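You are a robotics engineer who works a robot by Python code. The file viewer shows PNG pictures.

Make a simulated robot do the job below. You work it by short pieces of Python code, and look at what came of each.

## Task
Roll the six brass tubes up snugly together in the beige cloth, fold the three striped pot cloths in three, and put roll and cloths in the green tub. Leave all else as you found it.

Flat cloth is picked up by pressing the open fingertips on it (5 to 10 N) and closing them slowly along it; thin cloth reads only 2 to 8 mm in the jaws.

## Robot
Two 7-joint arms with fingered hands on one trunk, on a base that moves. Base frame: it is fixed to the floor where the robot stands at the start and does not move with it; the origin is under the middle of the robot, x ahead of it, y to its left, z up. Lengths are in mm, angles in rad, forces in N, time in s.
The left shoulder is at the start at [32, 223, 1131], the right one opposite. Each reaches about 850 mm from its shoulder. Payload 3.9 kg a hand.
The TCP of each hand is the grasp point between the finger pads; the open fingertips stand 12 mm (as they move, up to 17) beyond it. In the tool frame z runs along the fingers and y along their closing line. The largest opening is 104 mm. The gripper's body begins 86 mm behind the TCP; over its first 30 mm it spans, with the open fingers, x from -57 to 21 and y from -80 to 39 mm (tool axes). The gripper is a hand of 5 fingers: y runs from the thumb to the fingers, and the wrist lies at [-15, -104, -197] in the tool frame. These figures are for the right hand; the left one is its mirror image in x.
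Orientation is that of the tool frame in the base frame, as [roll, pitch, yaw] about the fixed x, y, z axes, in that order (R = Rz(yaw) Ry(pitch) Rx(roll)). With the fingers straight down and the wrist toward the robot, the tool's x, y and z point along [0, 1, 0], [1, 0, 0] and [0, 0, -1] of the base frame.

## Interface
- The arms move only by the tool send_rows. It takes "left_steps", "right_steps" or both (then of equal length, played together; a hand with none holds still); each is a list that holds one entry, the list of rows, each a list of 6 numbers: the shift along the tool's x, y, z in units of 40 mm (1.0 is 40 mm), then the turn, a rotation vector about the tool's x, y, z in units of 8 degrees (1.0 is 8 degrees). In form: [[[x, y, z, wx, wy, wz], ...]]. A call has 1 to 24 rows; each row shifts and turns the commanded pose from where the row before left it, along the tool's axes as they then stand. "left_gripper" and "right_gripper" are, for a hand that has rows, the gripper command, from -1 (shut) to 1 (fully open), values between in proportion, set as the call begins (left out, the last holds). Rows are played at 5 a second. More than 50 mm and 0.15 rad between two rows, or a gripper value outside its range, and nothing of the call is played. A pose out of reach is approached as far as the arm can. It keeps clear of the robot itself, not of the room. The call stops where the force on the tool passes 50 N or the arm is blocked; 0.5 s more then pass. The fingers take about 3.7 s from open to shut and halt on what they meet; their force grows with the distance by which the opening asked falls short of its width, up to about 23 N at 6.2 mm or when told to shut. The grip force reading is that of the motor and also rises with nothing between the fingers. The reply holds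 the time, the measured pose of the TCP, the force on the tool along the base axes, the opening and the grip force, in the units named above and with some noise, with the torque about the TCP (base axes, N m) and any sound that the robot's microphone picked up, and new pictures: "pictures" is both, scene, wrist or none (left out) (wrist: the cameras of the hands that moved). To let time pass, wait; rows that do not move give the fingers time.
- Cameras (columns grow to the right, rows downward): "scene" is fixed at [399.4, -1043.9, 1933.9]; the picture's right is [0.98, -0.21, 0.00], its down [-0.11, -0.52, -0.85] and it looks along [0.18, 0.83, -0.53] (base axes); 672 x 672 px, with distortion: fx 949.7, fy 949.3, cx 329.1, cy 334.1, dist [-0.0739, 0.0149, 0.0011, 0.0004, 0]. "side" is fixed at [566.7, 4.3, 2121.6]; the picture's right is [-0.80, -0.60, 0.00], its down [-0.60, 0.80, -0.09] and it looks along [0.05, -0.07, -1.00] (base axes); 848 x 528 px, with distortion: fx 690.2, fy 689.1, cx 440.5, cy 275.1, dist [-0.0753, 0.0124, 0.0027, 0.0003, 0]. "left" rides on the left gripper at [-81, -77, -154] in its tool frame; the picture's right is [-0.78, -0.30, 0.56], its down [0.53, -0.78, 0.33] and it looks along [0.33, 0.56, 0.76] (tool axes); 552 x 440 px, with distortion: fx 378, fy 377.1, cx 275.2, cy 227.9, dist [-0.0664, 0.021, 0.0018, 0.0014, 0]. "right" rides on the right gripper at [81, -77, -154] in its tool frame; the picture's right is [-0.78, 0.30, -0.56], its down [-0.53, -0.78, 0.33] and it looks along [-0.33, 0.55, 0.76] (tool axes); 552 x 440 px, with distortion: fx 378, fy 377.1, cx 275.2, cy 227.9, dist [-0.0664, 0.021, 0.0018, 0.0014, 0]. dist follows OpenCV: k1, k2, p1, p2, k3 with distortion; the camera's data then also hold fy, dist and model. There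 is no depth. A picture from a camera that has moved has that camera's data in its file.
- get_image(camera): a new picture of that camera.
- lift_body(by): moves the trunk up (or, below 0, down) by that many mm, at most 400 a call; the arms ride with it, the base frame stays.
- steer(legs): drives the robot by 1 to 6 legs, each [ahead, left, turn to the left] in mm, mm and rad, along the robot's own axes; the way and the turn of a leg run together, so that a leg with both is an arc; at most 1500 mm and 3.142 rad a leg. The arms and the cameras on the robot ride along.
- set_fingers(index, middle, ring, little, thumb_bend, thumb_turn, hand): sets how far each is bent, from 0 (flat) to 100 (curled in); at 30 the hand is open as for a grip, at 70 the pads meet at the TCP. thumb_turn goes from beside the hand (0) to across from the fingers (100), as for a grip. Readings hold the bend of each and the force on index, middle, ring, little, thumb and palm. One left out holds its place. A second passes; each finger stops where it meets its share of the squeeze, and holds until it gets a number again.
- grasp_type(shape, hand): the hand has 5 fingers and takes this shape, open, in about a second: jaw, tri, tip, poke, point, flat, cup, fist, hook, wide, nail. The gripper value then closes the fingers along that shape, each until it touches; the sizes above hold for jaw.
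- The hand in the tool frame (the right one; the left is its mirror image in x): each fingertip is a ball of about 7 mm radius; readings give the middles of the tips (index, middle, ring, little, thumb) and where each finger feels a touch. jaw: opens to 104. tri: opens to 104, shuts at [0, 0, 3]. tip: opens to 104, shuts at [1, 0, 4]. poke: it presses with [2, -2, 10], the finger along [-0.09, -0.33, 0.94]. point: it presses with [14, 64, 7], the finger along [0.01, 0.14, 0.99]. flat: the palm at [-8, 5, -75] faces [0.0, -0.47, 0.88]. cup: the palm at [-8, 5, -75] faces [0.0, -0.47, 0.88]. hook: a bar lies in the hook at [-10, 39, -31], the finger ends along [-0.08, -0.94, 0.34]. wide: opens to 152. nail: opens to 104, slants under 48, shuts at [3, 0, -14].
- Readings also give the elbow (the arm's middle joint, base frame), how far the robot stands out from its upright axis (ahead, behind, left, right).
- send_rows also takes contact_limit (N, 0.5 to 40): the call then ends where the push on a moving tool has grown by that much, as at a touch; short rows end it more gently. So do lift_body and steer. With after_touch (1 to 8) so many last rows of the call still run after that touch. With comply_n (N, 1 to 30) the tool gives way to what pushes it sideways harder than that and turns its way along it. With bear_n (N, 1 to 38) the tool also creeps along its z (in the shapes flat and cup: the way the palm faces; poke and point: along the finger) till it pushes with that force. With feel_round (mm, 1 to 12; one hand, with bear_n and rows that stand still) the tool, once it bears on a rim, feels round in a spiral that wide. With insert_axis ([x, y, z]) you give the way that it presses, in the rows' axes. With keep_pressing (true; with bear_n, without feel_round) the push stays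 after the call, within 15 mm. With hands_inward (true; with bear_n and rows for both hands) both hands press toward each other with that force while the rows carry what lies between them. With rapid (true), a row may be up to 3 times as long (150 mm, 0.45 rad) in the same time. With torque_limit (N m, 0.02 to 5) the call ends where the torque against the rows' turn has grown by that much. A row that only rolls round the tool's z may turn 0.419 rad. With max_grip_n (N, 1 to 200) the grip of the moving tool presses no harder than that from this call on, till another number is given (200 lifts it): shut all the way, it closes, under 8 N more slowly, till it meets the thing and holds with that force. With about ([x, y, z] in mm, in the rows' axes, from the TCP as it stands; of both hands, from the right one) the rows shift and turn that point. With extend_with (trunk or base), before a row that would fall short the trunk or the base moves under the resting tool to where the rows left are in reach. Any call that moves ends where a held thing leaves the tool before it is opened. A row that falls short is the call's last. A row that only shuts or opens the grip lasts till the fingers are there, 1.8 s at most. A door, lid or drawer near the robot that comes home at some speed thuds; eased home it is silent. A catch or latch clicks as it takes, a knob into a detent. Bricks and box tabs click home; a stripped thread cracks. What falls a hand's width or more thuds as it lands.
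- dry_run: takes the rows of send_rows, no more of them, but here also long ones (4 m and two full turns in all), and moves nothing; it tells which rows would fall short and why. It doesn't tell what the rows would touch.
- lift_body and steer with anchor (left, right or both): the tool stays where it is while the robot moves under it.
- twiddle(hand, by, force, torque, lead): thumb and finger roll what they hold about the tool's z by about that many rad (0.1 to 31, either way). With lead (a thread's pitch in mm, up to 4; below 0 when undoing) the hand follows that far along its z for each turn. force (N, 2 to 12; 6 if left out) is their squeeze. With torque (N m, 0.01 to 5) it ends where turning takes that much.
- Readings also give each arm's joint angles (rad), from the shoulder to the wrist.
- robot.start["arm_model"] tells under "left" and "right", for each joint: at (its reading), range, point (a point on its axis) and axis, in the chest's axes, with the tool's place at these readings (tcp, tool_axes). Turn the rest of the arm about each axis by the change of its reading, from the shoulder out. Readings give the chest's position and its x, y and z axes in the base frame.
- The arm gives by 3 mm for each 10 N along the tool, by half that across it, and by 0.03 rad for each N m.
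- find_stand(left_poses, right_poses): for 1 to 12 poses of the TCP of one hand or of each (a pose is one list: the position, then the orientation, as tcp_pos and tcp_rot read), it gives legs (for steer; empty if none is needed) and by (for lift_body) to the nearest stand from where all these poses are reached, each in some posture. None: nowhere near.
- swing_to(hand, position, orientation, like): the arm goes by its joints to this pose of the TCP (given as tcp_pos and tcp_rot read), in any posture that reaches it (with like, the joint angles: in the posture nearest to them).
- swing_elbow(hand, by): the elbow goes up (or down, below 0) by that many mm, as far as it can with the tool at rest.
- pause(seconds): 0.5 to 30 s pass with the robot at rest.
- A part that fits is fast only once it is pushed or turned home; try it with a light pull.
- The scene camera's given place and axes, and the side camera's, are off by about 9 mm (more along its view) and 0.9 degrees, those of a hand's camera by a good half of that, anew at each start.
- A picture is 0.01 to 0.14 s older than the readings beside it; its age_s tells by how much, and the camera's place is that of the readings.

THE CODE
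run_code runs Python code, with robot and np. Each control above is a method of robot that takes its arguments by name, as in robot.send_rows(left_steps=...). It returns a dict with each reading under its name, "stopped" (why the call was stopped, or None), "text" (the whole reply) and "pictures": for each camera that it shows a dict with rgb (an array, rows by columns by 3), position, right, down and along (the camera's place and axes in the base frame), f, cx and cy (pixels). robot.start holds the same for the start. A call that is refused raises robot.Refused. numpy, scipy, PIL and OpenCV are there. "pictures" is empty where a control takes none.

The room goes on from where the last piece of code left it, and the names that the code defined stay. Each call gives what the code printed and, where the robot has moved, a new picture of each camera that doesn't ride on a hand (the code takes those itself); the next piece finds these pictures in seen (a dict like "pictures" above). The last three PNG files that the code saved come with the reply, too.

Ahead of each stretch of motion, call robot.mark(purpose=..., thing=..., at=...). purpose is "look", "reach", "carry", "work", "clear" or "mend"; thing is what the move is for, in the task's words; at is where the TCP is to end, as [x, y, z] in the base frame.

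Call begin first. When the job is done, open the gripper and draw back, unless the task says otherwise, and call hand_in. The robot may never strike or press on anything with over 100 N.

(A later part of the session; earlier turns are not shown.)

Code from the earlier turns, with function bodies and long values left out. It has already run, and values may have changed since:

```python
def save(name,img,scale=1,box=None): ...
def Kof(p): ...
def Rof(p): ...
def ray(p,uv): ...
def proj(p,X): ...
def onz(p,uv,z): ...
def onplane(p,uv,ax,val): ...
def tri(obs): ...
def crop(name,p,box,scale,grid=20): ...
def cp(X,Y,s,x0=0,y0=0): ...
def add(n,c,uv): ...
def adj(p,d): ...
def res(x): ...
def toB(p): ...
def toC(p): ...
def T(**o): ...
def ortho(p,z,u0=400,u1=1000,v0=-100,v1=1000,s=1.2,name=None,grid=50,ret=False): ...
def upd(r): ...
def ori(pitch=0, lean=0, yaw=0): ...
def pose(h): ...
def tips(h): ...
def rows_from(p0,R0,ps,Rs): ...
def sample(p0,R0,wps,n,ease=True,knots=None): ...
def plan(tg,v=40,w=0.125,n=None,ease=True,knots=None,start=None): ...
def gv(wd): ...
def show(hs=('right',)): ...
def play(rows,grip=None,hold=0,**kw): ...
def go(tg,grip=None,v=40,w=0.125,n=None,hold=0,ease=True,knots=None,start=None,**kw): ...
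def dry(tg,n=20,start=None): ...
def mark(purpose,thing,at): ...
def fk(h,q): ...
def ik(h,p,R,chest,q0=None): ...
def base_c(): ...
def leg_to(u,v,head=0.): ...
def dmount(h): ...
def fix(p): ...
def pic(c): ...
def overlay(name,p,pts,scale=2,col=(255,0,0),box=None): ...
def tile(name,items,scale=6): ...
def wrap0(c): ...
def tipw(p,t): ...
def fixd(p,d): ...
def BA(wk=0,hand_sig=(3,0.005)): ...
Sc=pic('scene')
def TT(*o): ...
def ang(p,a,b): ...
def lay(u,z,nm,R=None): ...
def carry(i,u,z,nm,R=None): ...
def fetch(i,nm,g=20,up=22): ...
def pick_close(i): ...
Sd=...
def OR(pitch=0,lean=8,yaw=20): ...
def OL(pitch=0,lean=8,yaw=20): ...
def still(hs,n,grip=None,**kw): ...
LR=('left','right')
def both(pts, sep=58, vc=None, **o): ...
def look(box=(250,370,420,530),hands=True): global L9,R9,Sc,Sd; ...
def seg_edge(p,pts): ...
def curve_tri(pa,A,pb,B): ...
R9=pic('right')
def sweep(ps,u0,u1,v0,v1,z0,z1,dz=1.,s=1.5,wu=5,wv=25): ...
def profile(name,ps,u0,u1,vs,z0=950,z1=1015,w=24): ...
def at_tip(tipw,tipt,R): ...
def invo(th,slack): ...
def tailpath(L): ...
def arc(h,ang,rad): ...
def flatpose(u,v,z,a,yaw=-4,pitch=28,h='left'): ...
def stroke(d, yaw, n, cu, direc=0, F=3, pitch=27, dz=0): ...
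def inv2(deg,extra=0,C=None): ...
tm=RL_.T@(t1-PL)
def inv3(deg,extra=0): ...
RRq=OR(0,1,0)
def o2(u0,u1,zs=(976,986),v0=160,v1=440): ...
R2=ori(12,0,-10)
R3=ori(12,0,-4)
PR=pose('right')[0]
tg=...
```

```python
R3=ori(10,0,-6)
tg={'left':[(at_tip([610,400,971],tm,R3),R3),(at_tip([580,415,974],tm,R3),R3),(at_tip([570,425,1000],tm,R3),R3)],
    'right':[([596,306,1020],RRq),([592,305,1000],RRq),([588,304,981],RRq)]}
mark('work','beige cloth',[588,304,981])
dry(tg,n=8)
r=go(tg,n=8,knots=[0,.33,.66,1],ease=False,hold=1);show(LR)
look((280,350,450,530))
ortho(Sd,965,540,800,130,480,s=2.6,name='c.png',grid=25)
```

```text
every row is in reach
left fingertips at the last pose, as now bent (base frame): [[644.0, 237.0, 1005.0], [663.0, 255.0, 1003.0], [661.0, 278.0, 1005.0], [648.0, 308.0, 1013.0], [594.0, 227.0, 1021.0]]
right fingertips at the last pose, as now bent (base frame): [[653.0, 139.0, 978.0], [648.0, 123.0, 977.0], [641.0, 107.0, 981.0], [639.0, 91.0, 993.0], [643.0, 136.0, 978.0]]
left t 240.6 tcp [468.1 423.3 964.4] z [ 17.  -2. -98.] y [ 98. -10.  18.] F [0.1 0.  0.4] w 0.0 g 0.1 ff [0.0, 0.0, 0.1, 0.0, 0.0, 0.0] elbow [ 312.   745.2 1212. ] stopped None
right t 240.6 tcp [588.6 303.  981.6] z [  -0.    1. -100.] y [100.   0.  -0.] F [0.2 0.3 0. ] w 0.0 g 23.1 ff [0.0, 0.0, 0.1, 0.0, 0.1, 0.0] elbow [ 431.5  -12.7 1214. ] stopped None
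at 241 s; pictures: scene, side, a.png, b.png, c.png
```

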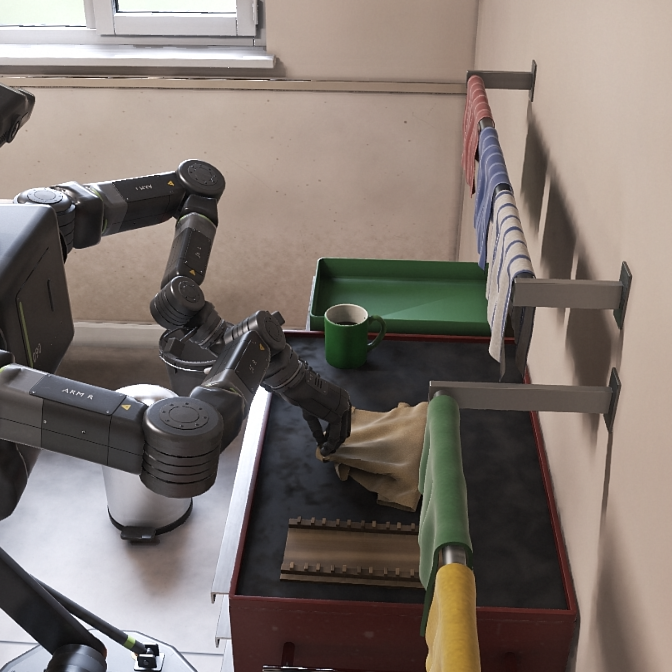

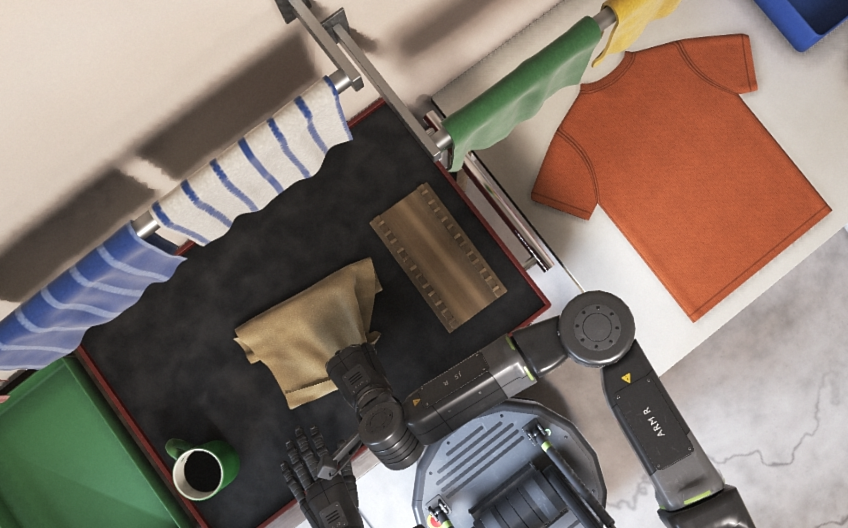

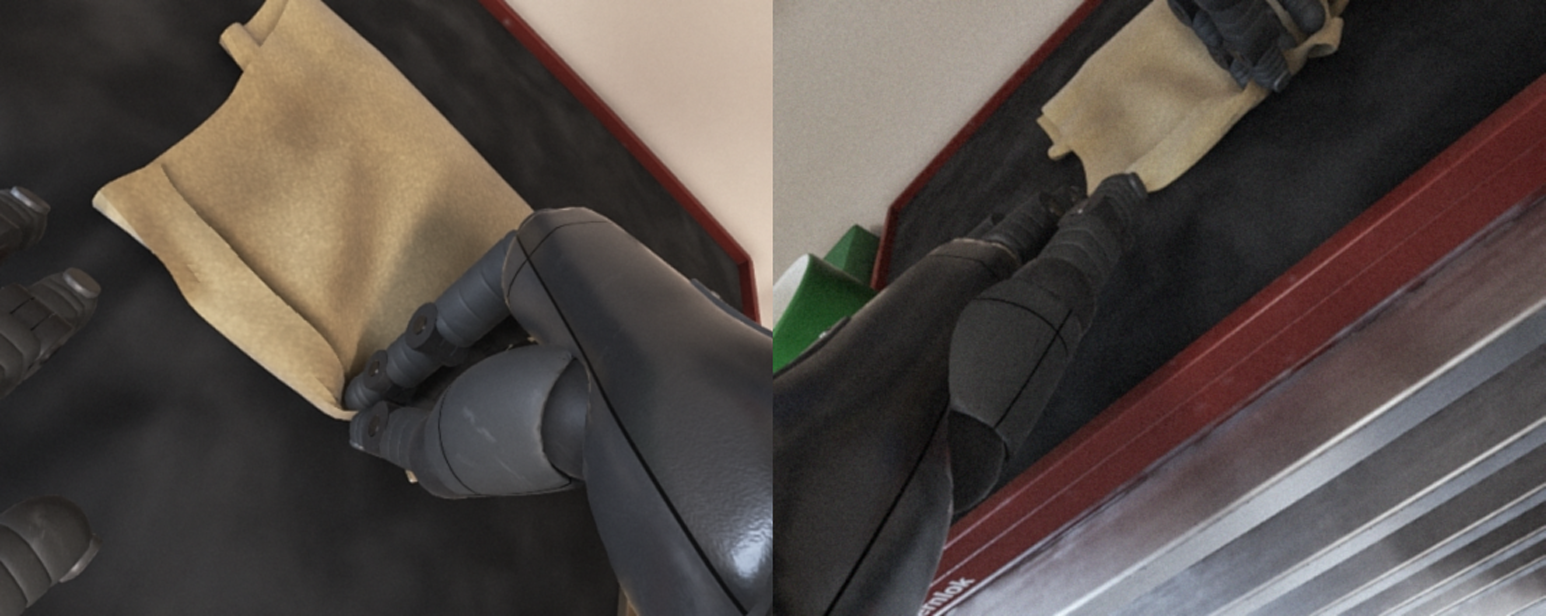

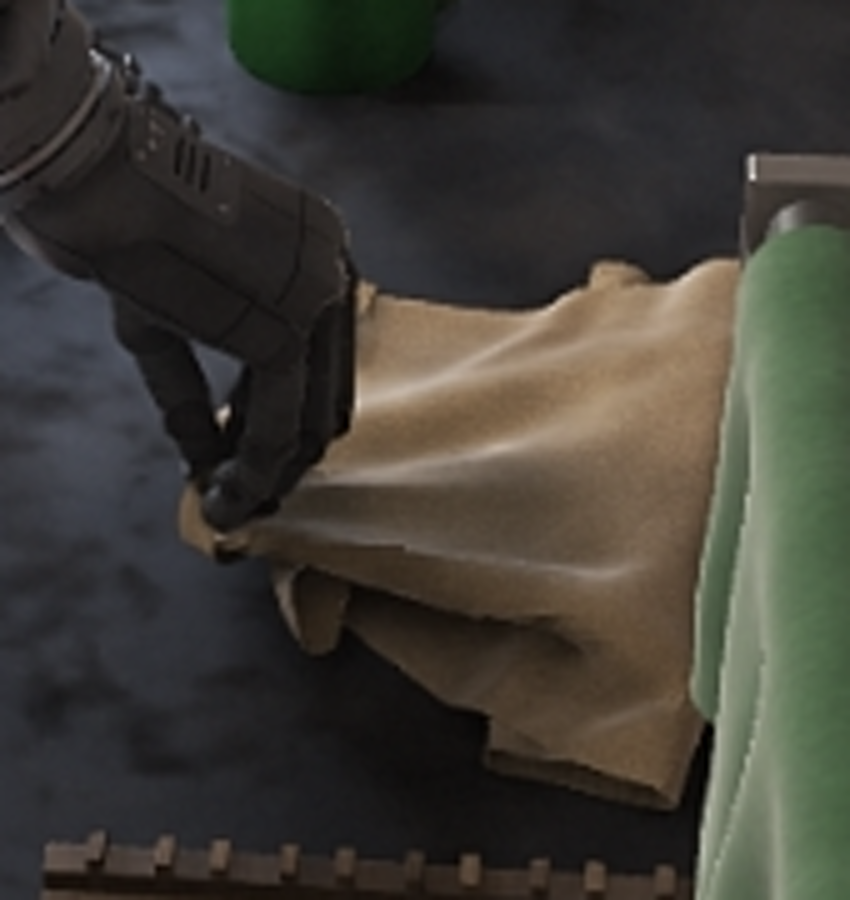

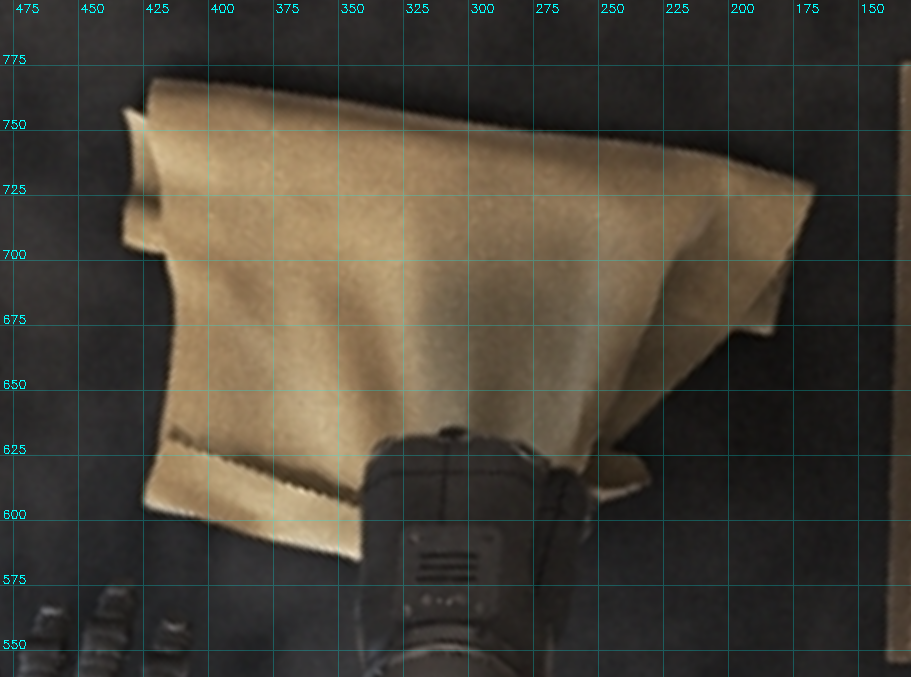

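```python
mark('clear','beige cloth',[590,225,1015])
r=still(['right'],3,{'right':50})
RRs=OR(-4,1,8)
r=go({'right':[([588,301,1003],RRq),([588,265,1016],OR(-2,1,4)),([585,225,1012],RRs)]},v=25);show(['right']);print(tips('right'))
look((280,350,450,530))
ortho(R9,965,540,800,130,400,s=3.2,name='c.png',grid=25)
```

```text
right t 243.8 tcp [ 584.7  224.9 1012.3] z [  -7.    1. -100.] y [99. 14. -7.] F [ 0.2  0.2 -0.1] w 50.5 g 0.0 ff [0.0, 0.0, 0.0, 0.0, 0.0, 0.0] elbow [ 406.3  -96.7 1234. ] stopped None
[[ 615.6  235.  1006.6]
 [ 617.7  217.9 1006.2]
 [ 619.5  202.5 1009.5]
 [ 625.2  187.8 1020.7]
 [ 550.3  219.5 1010.9]]
at 244 s; pictures: scene, side, a.png, b.png, c.png
```

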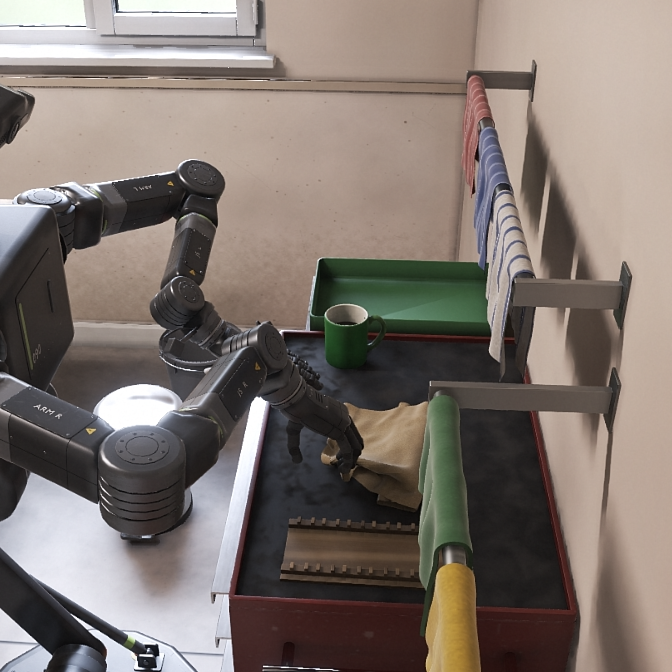

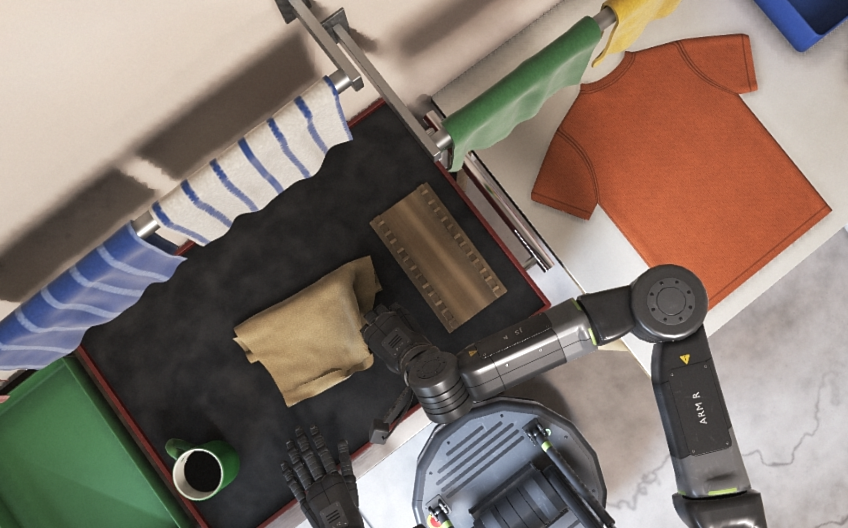

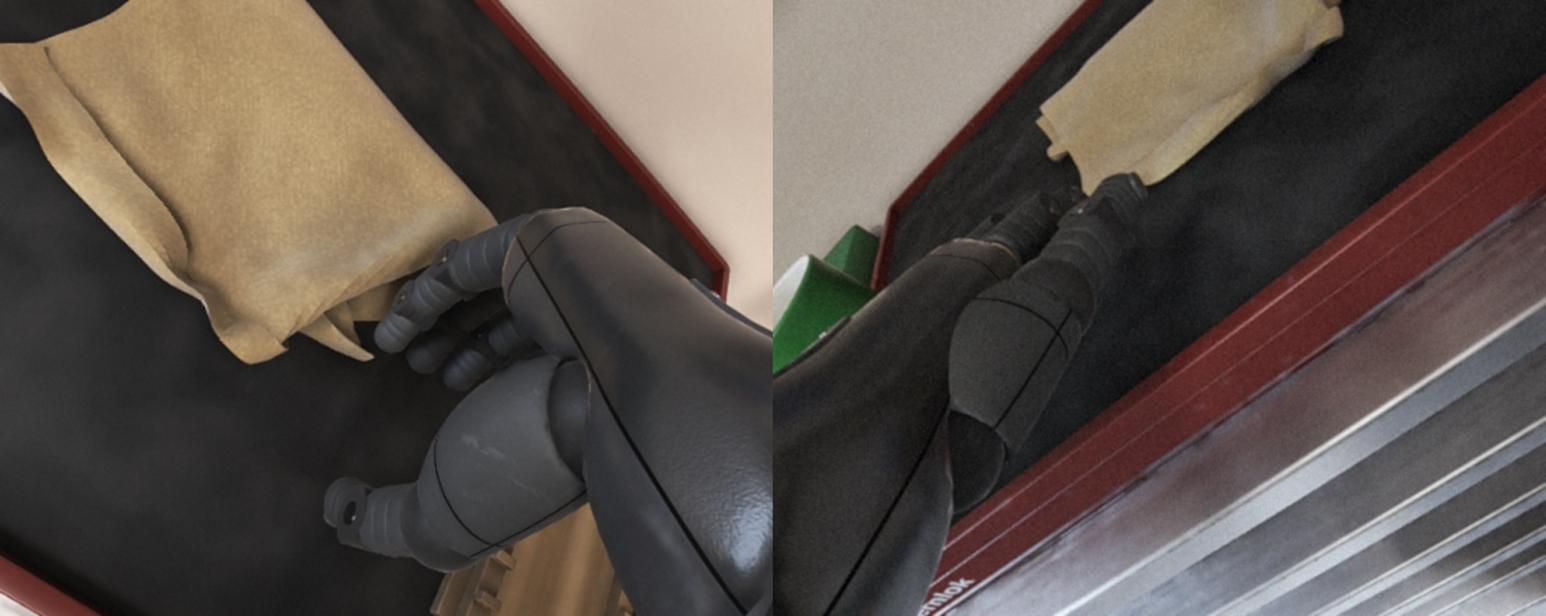

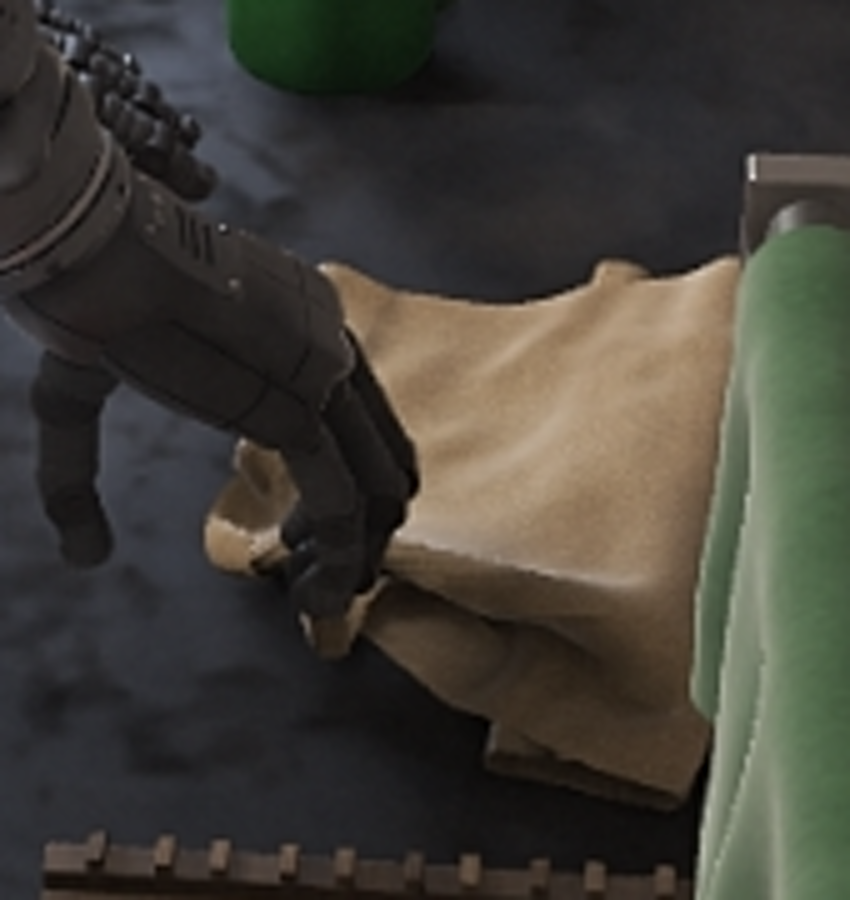

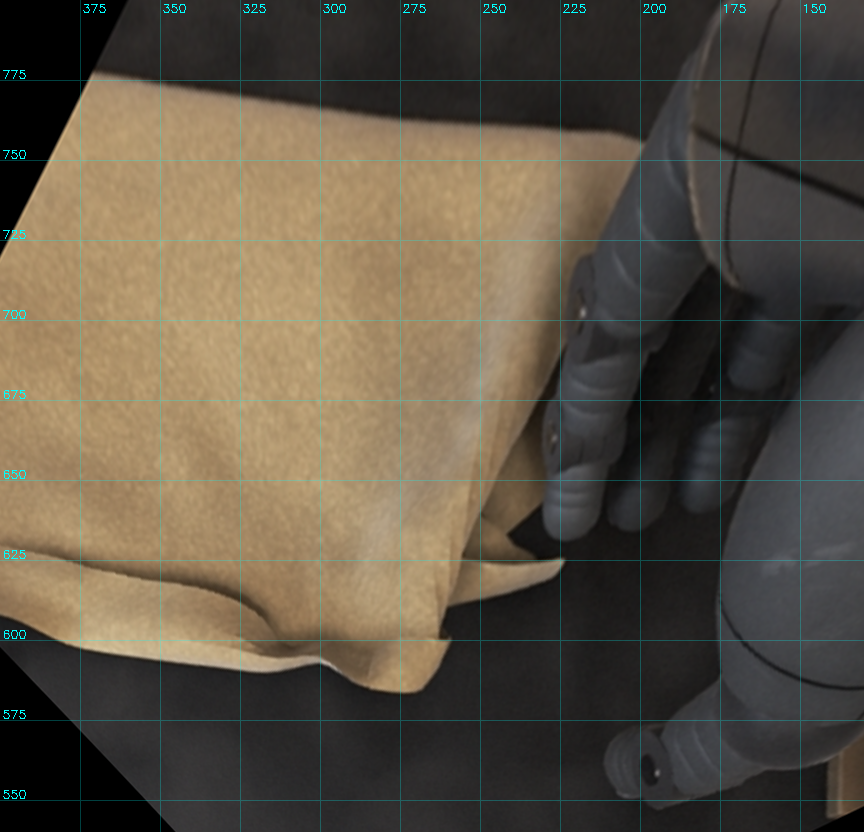

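```python
p,R=pose('right');ti=R.T@(tips('right')[0]-p);print(ti)
RRs=OR(-5,-6,8)
mark('work','beige cloth',at_tip([618,190,967],ti,RRs))
r=go({'right':[(at_tip([638,236,985],ti,RRs),RRs),(at_tip([641,241.5,966.8],ti,RRs),RRs)]},n=5,hold=1);show(['right']);print(tips('right'))
look((280,350,450,530))
```

```text
[ 5.6 32.4  3.7]
right t 245.1 tcp [611.1 232.4 975.3] z [ -7. -12. -99.] y [99. 14. -8.] F [ 0.3 -0.3  2.3] w 50.4 g 0.0 ff [0.4, 0.1, 0.0, 0.0, 0.0, 0.1] elbow [ 421.2  -57.2 1222. ] stopped None
[[641.4 241.1 969.3]
 [644.2 225.  970.3]
 [646.1 210.2 975.6]
 [651.9 197.2 988.7]
 [576.8 226.7 974.5]]
at 245 s; pictures: scene, side, a.png, b.png
```

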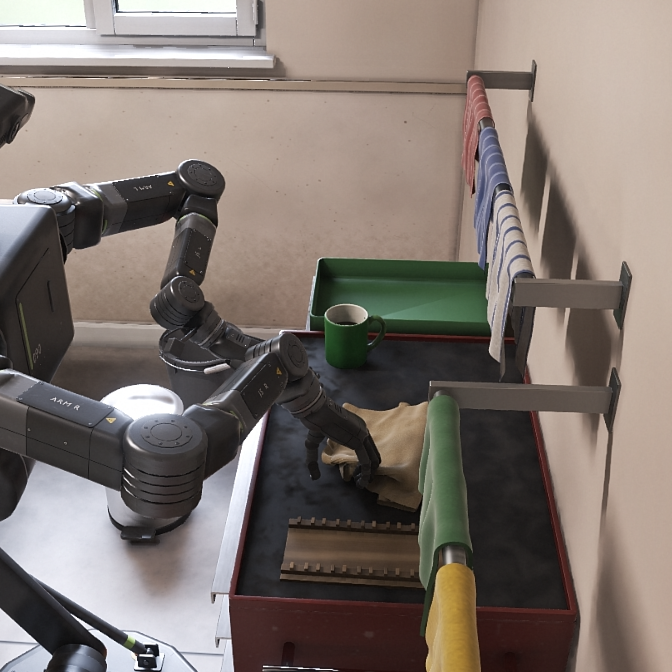

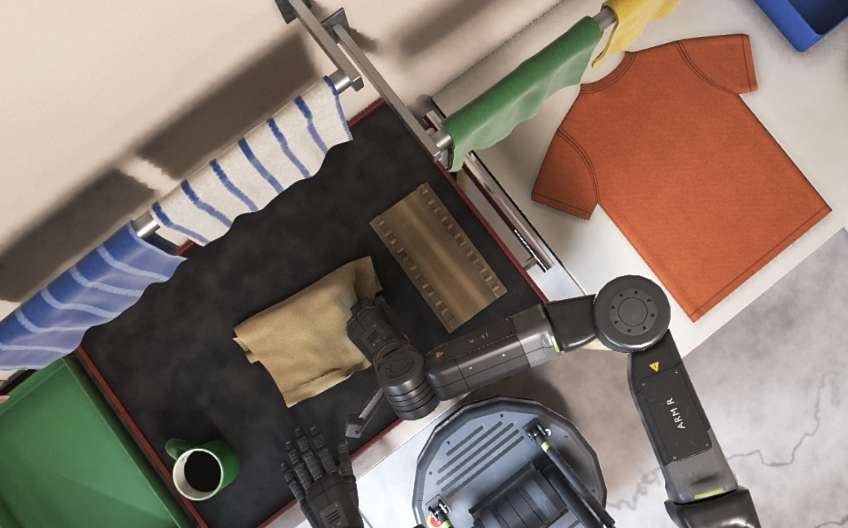

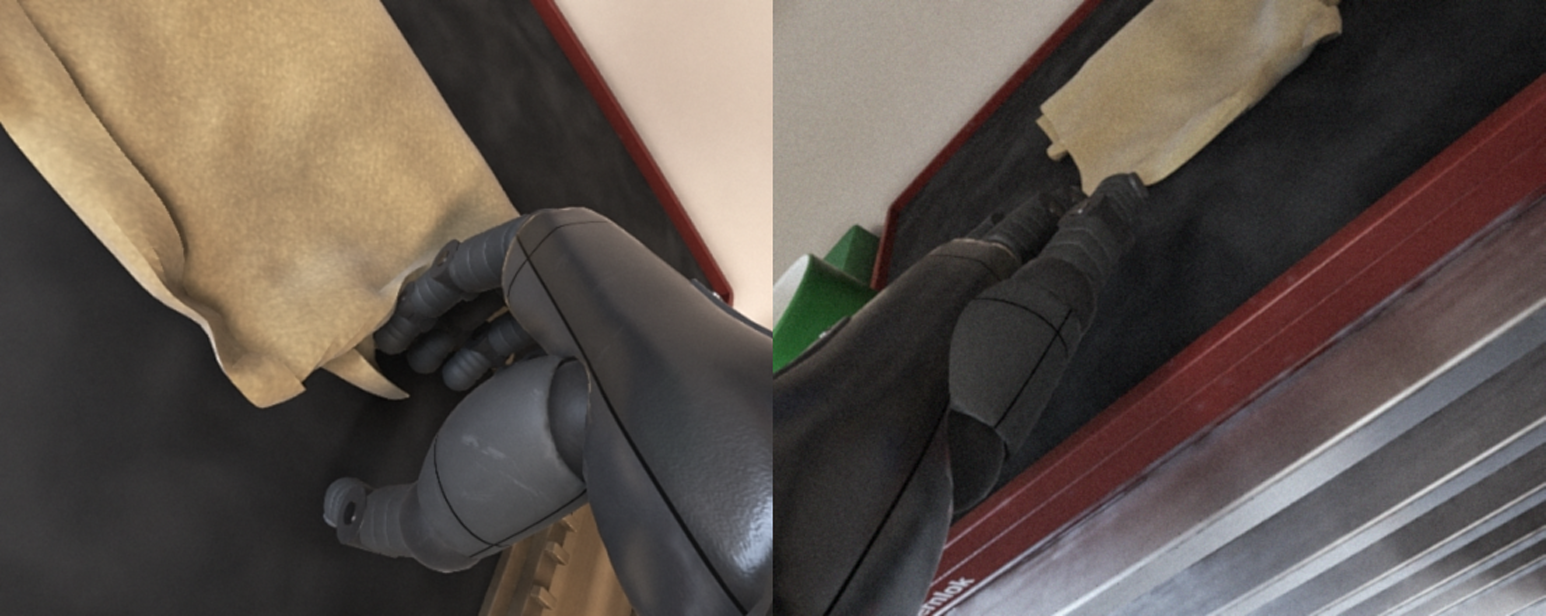

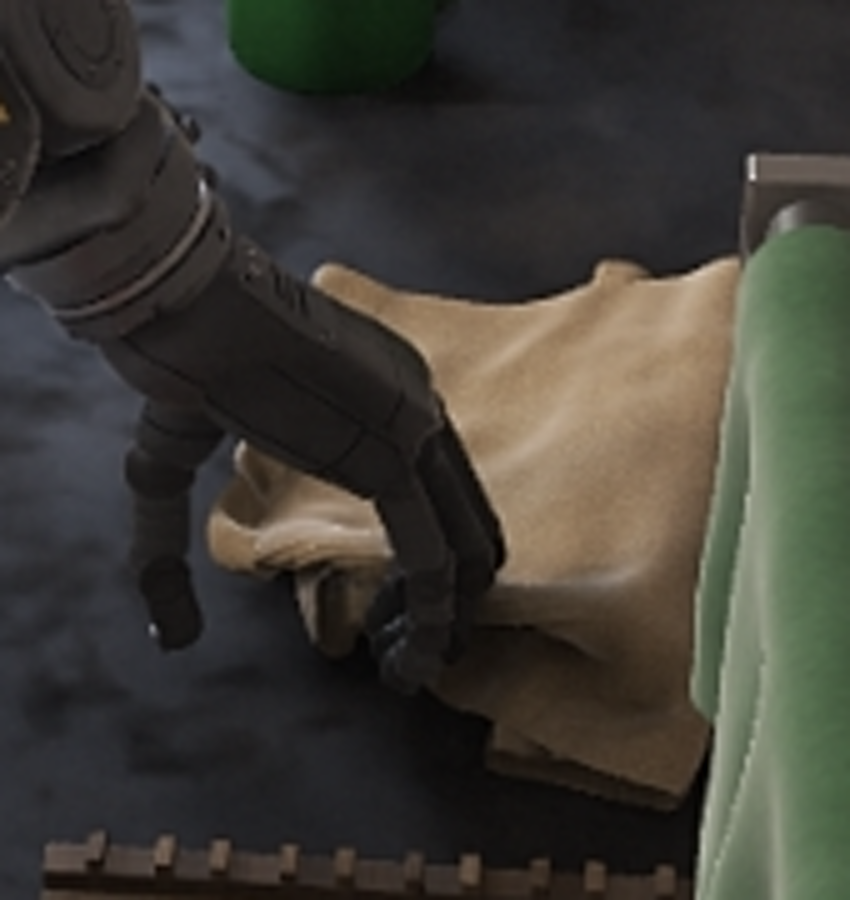

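```python
p,R=pose('right')
r=go({'right':[(p+[-14,-24,0],R),(p+[-22,-50,0],R)]},n=7);show(['right']);print(tips('right'))
look((280,350,450,530))
ortho(R9,965,540,800,130,400,s=3.2,name='c.png',grid=25)
```

```text
right t 246.9 tcp [588.6 183.3 975.8] z [ -6. -12. -99.] y [99. 14. -8.] F [0.6 1.1 3.9] w 50.5 g 0.1 ff [0.8, 0.1, 0.0, 0.0, 0.1, 0.0] elbow [ 400.1 -107.8 1226. ] stopped None
[[619.4 193.2 968.2]
 [621.7 176.  970.9]
 [623.6 161.2 976.1]
 [629.4 148.1 989.2]
 [554.3 177.4 974.9]]
at 247 s; pictures: scene, side, a.png, b.png, c.png
```

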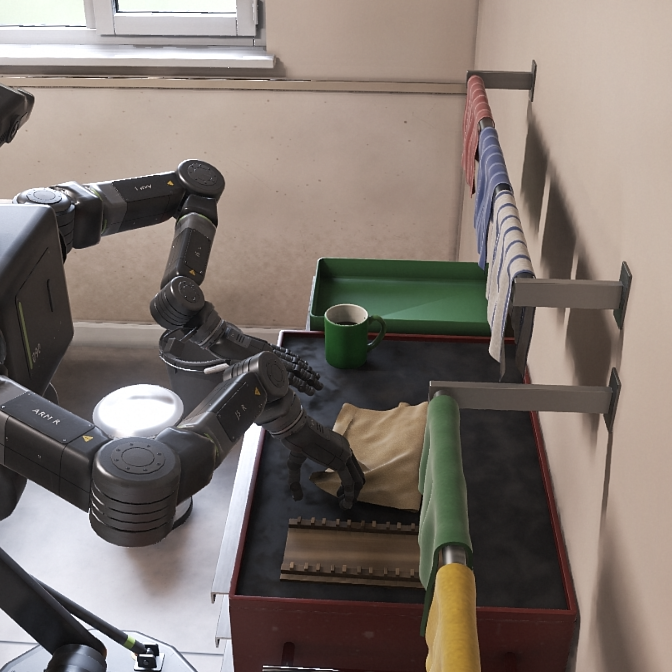

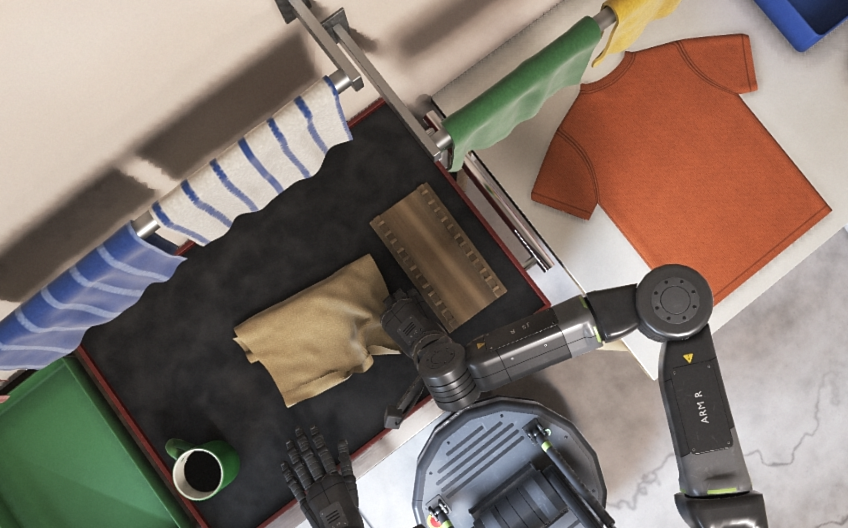

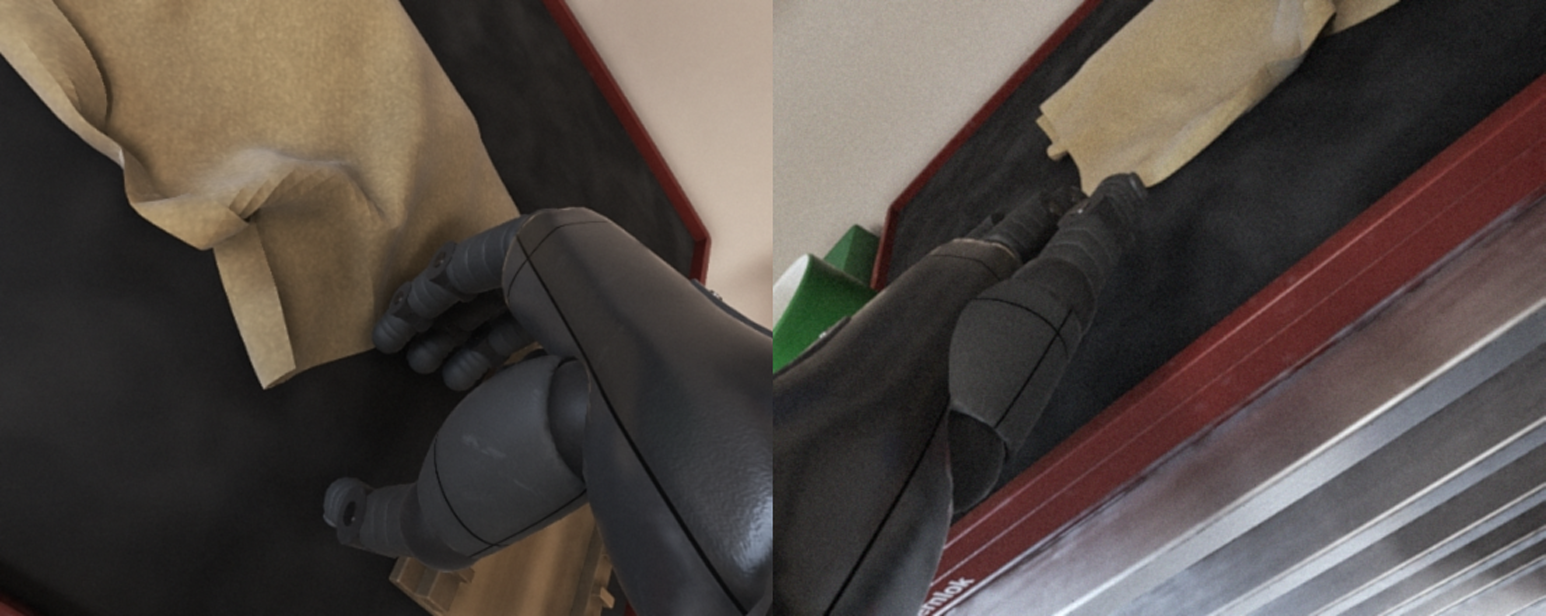

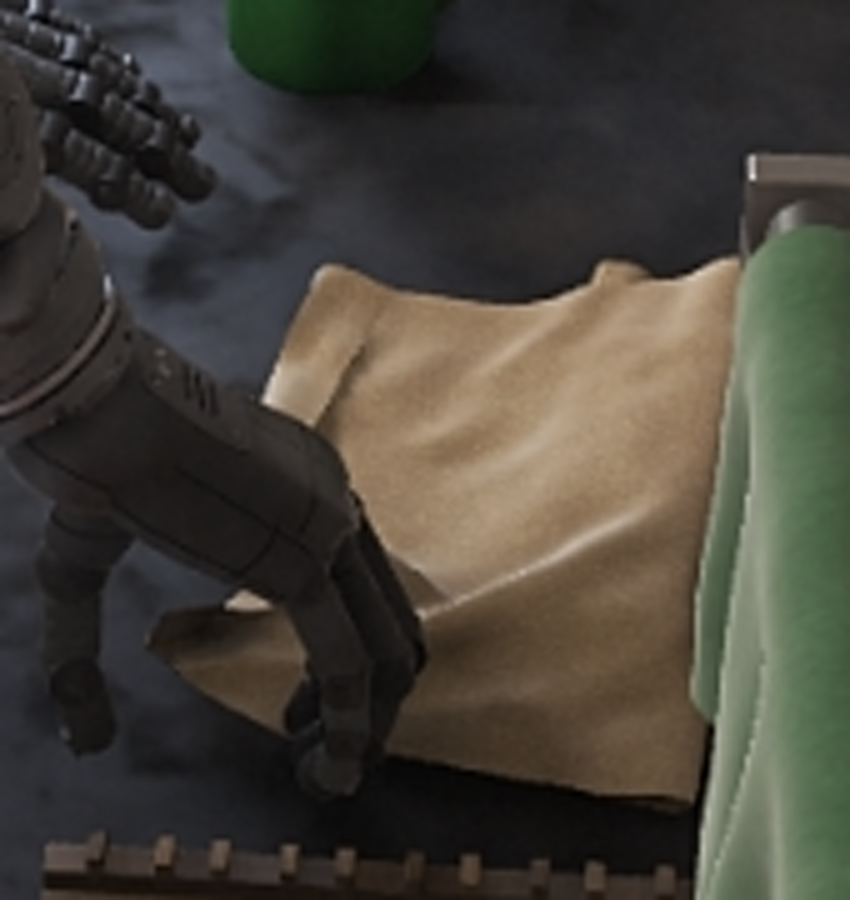

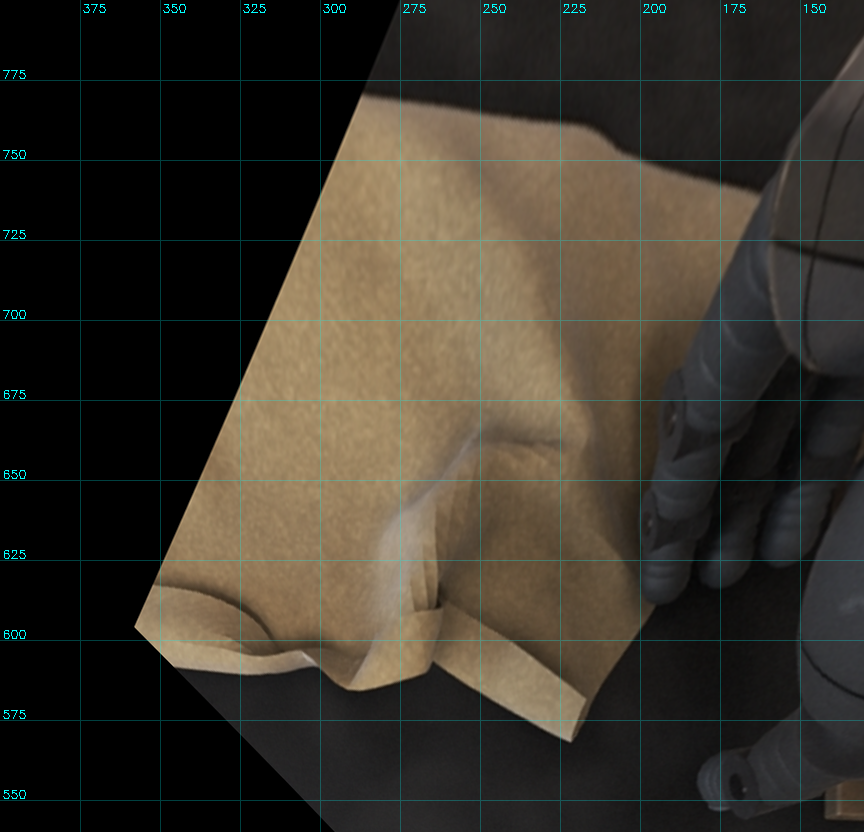

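```python
profile('a.png',[Sc,Sd],640,810,[250,290,330,370],z1=1000)
profile('b.png',[R9,Sd],640,810,[225,250,275],z1=1000)
ortho(Sd,975,560,800,130,460,s=3,name='c.png',grid=20)
```

```text
at 247 s; pictures: a.png, b.png, c.png
```

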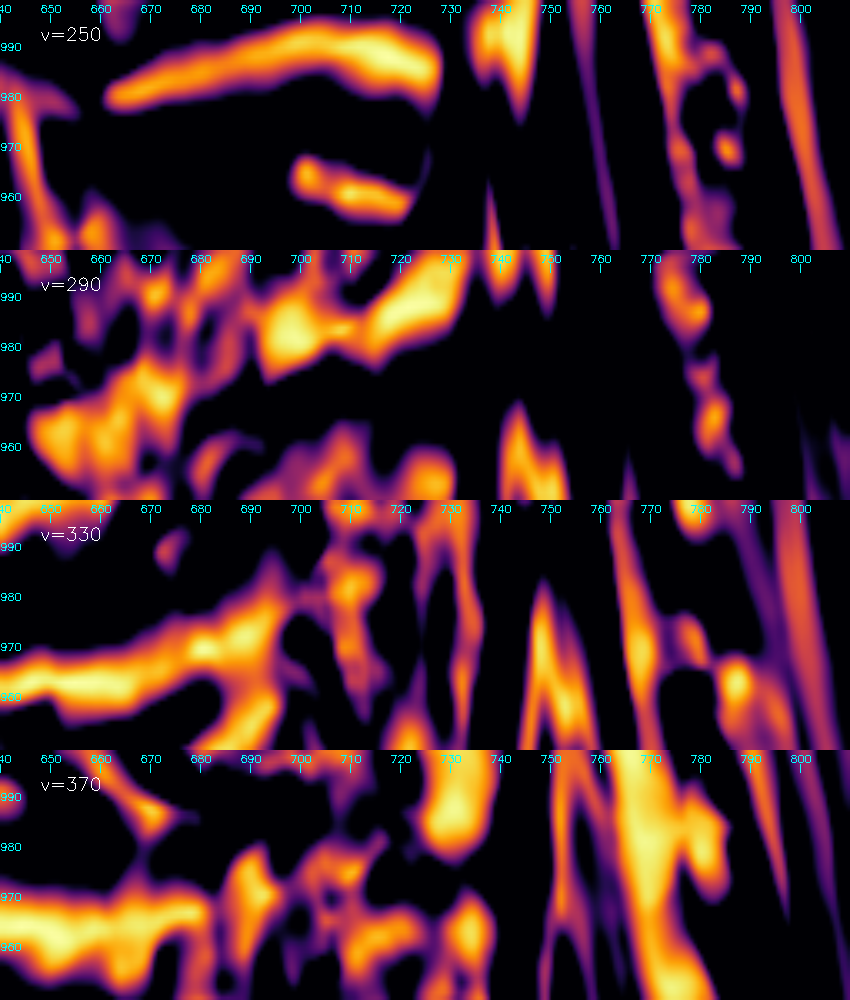

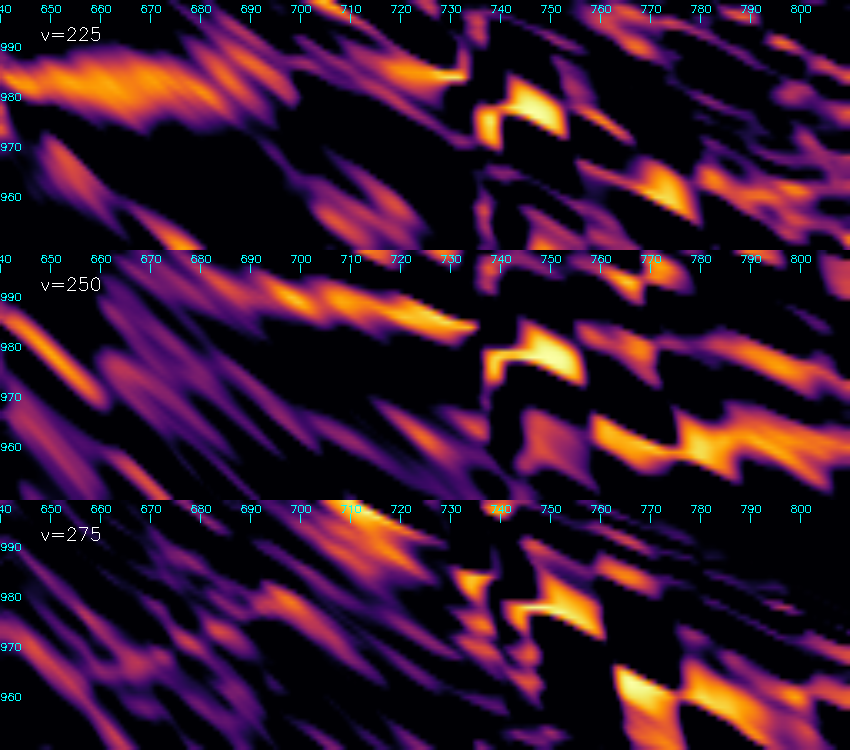

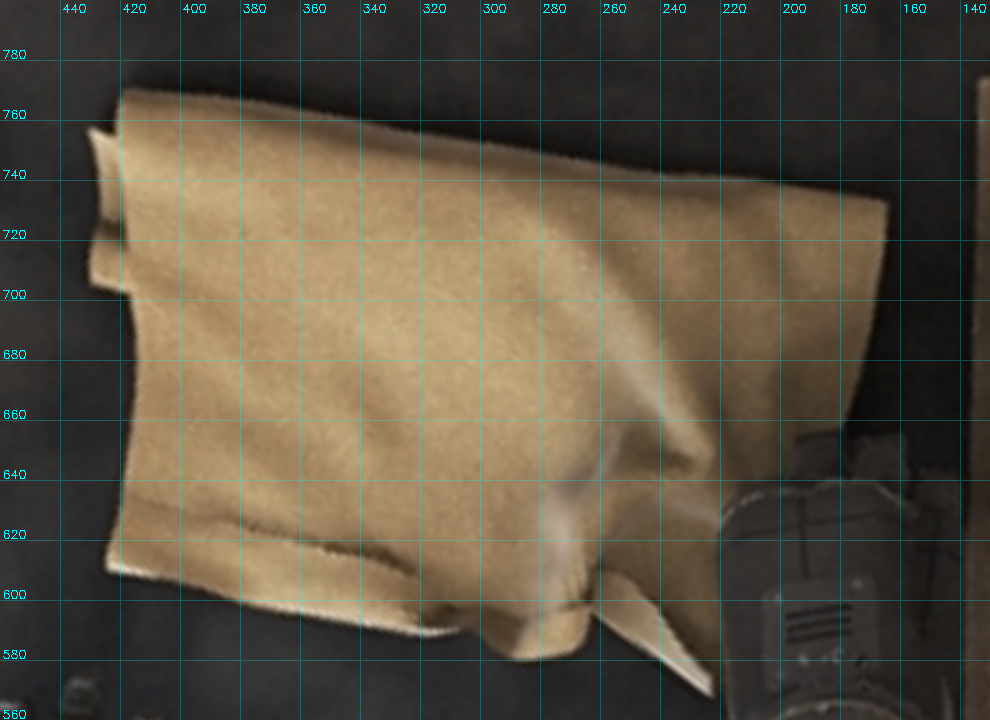

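```python
p,R=pose('right')
mark('work','beige cloth',at_tip([580,186,967],ti,RRs))
tg={'right':[(p+[-2,1,14],RRs),(at_tip([603,216,982],ti,RRs),RRs),(at_tip([598,221,967.6],ti,RRs),RRs)]}
r=go(tg,n=6,hold=1);show(['right']);print(tips('right')[0])
p,R=pose('right')
r=go({'right':[(p+[-5,-34,0],R)]},n=5);show(['right']);print(tips('right')[0])
look((280,350,450,530))
ortho(R9,965,540,800,130,400,s=3.2,name='c.png',grid=25)
```

```text
right t 248.9 tcp [567.7 210.7 975.6] z [ -7. -12. -99.] y [99. 14. -9.] F [ 0.8 -0.6  5.5] w 50.9 g 0.1 ff [5.3, 0.0, 0.0, 0.0, 0.0, 0.0] elbow [ 410.2  -88.3 1225. ] stopped None
[598.4 220.5 967.7]
right t 250.4 tcp [562.7 177.9 975.7] z [ -7. -11. -99.] y [99. 14. -9.] F [0.6 1.7 5.2] w 51.0 g 0.0 ff [4.5, 0.1, 0.0, 0.1, 0.0, 0.0] elbow [ 393.9 -118.9 1225. ] stopped None
[593.4 187.9 967.8]
at 250 s; pictures: scene, side, a.png, b.png, c.png
```

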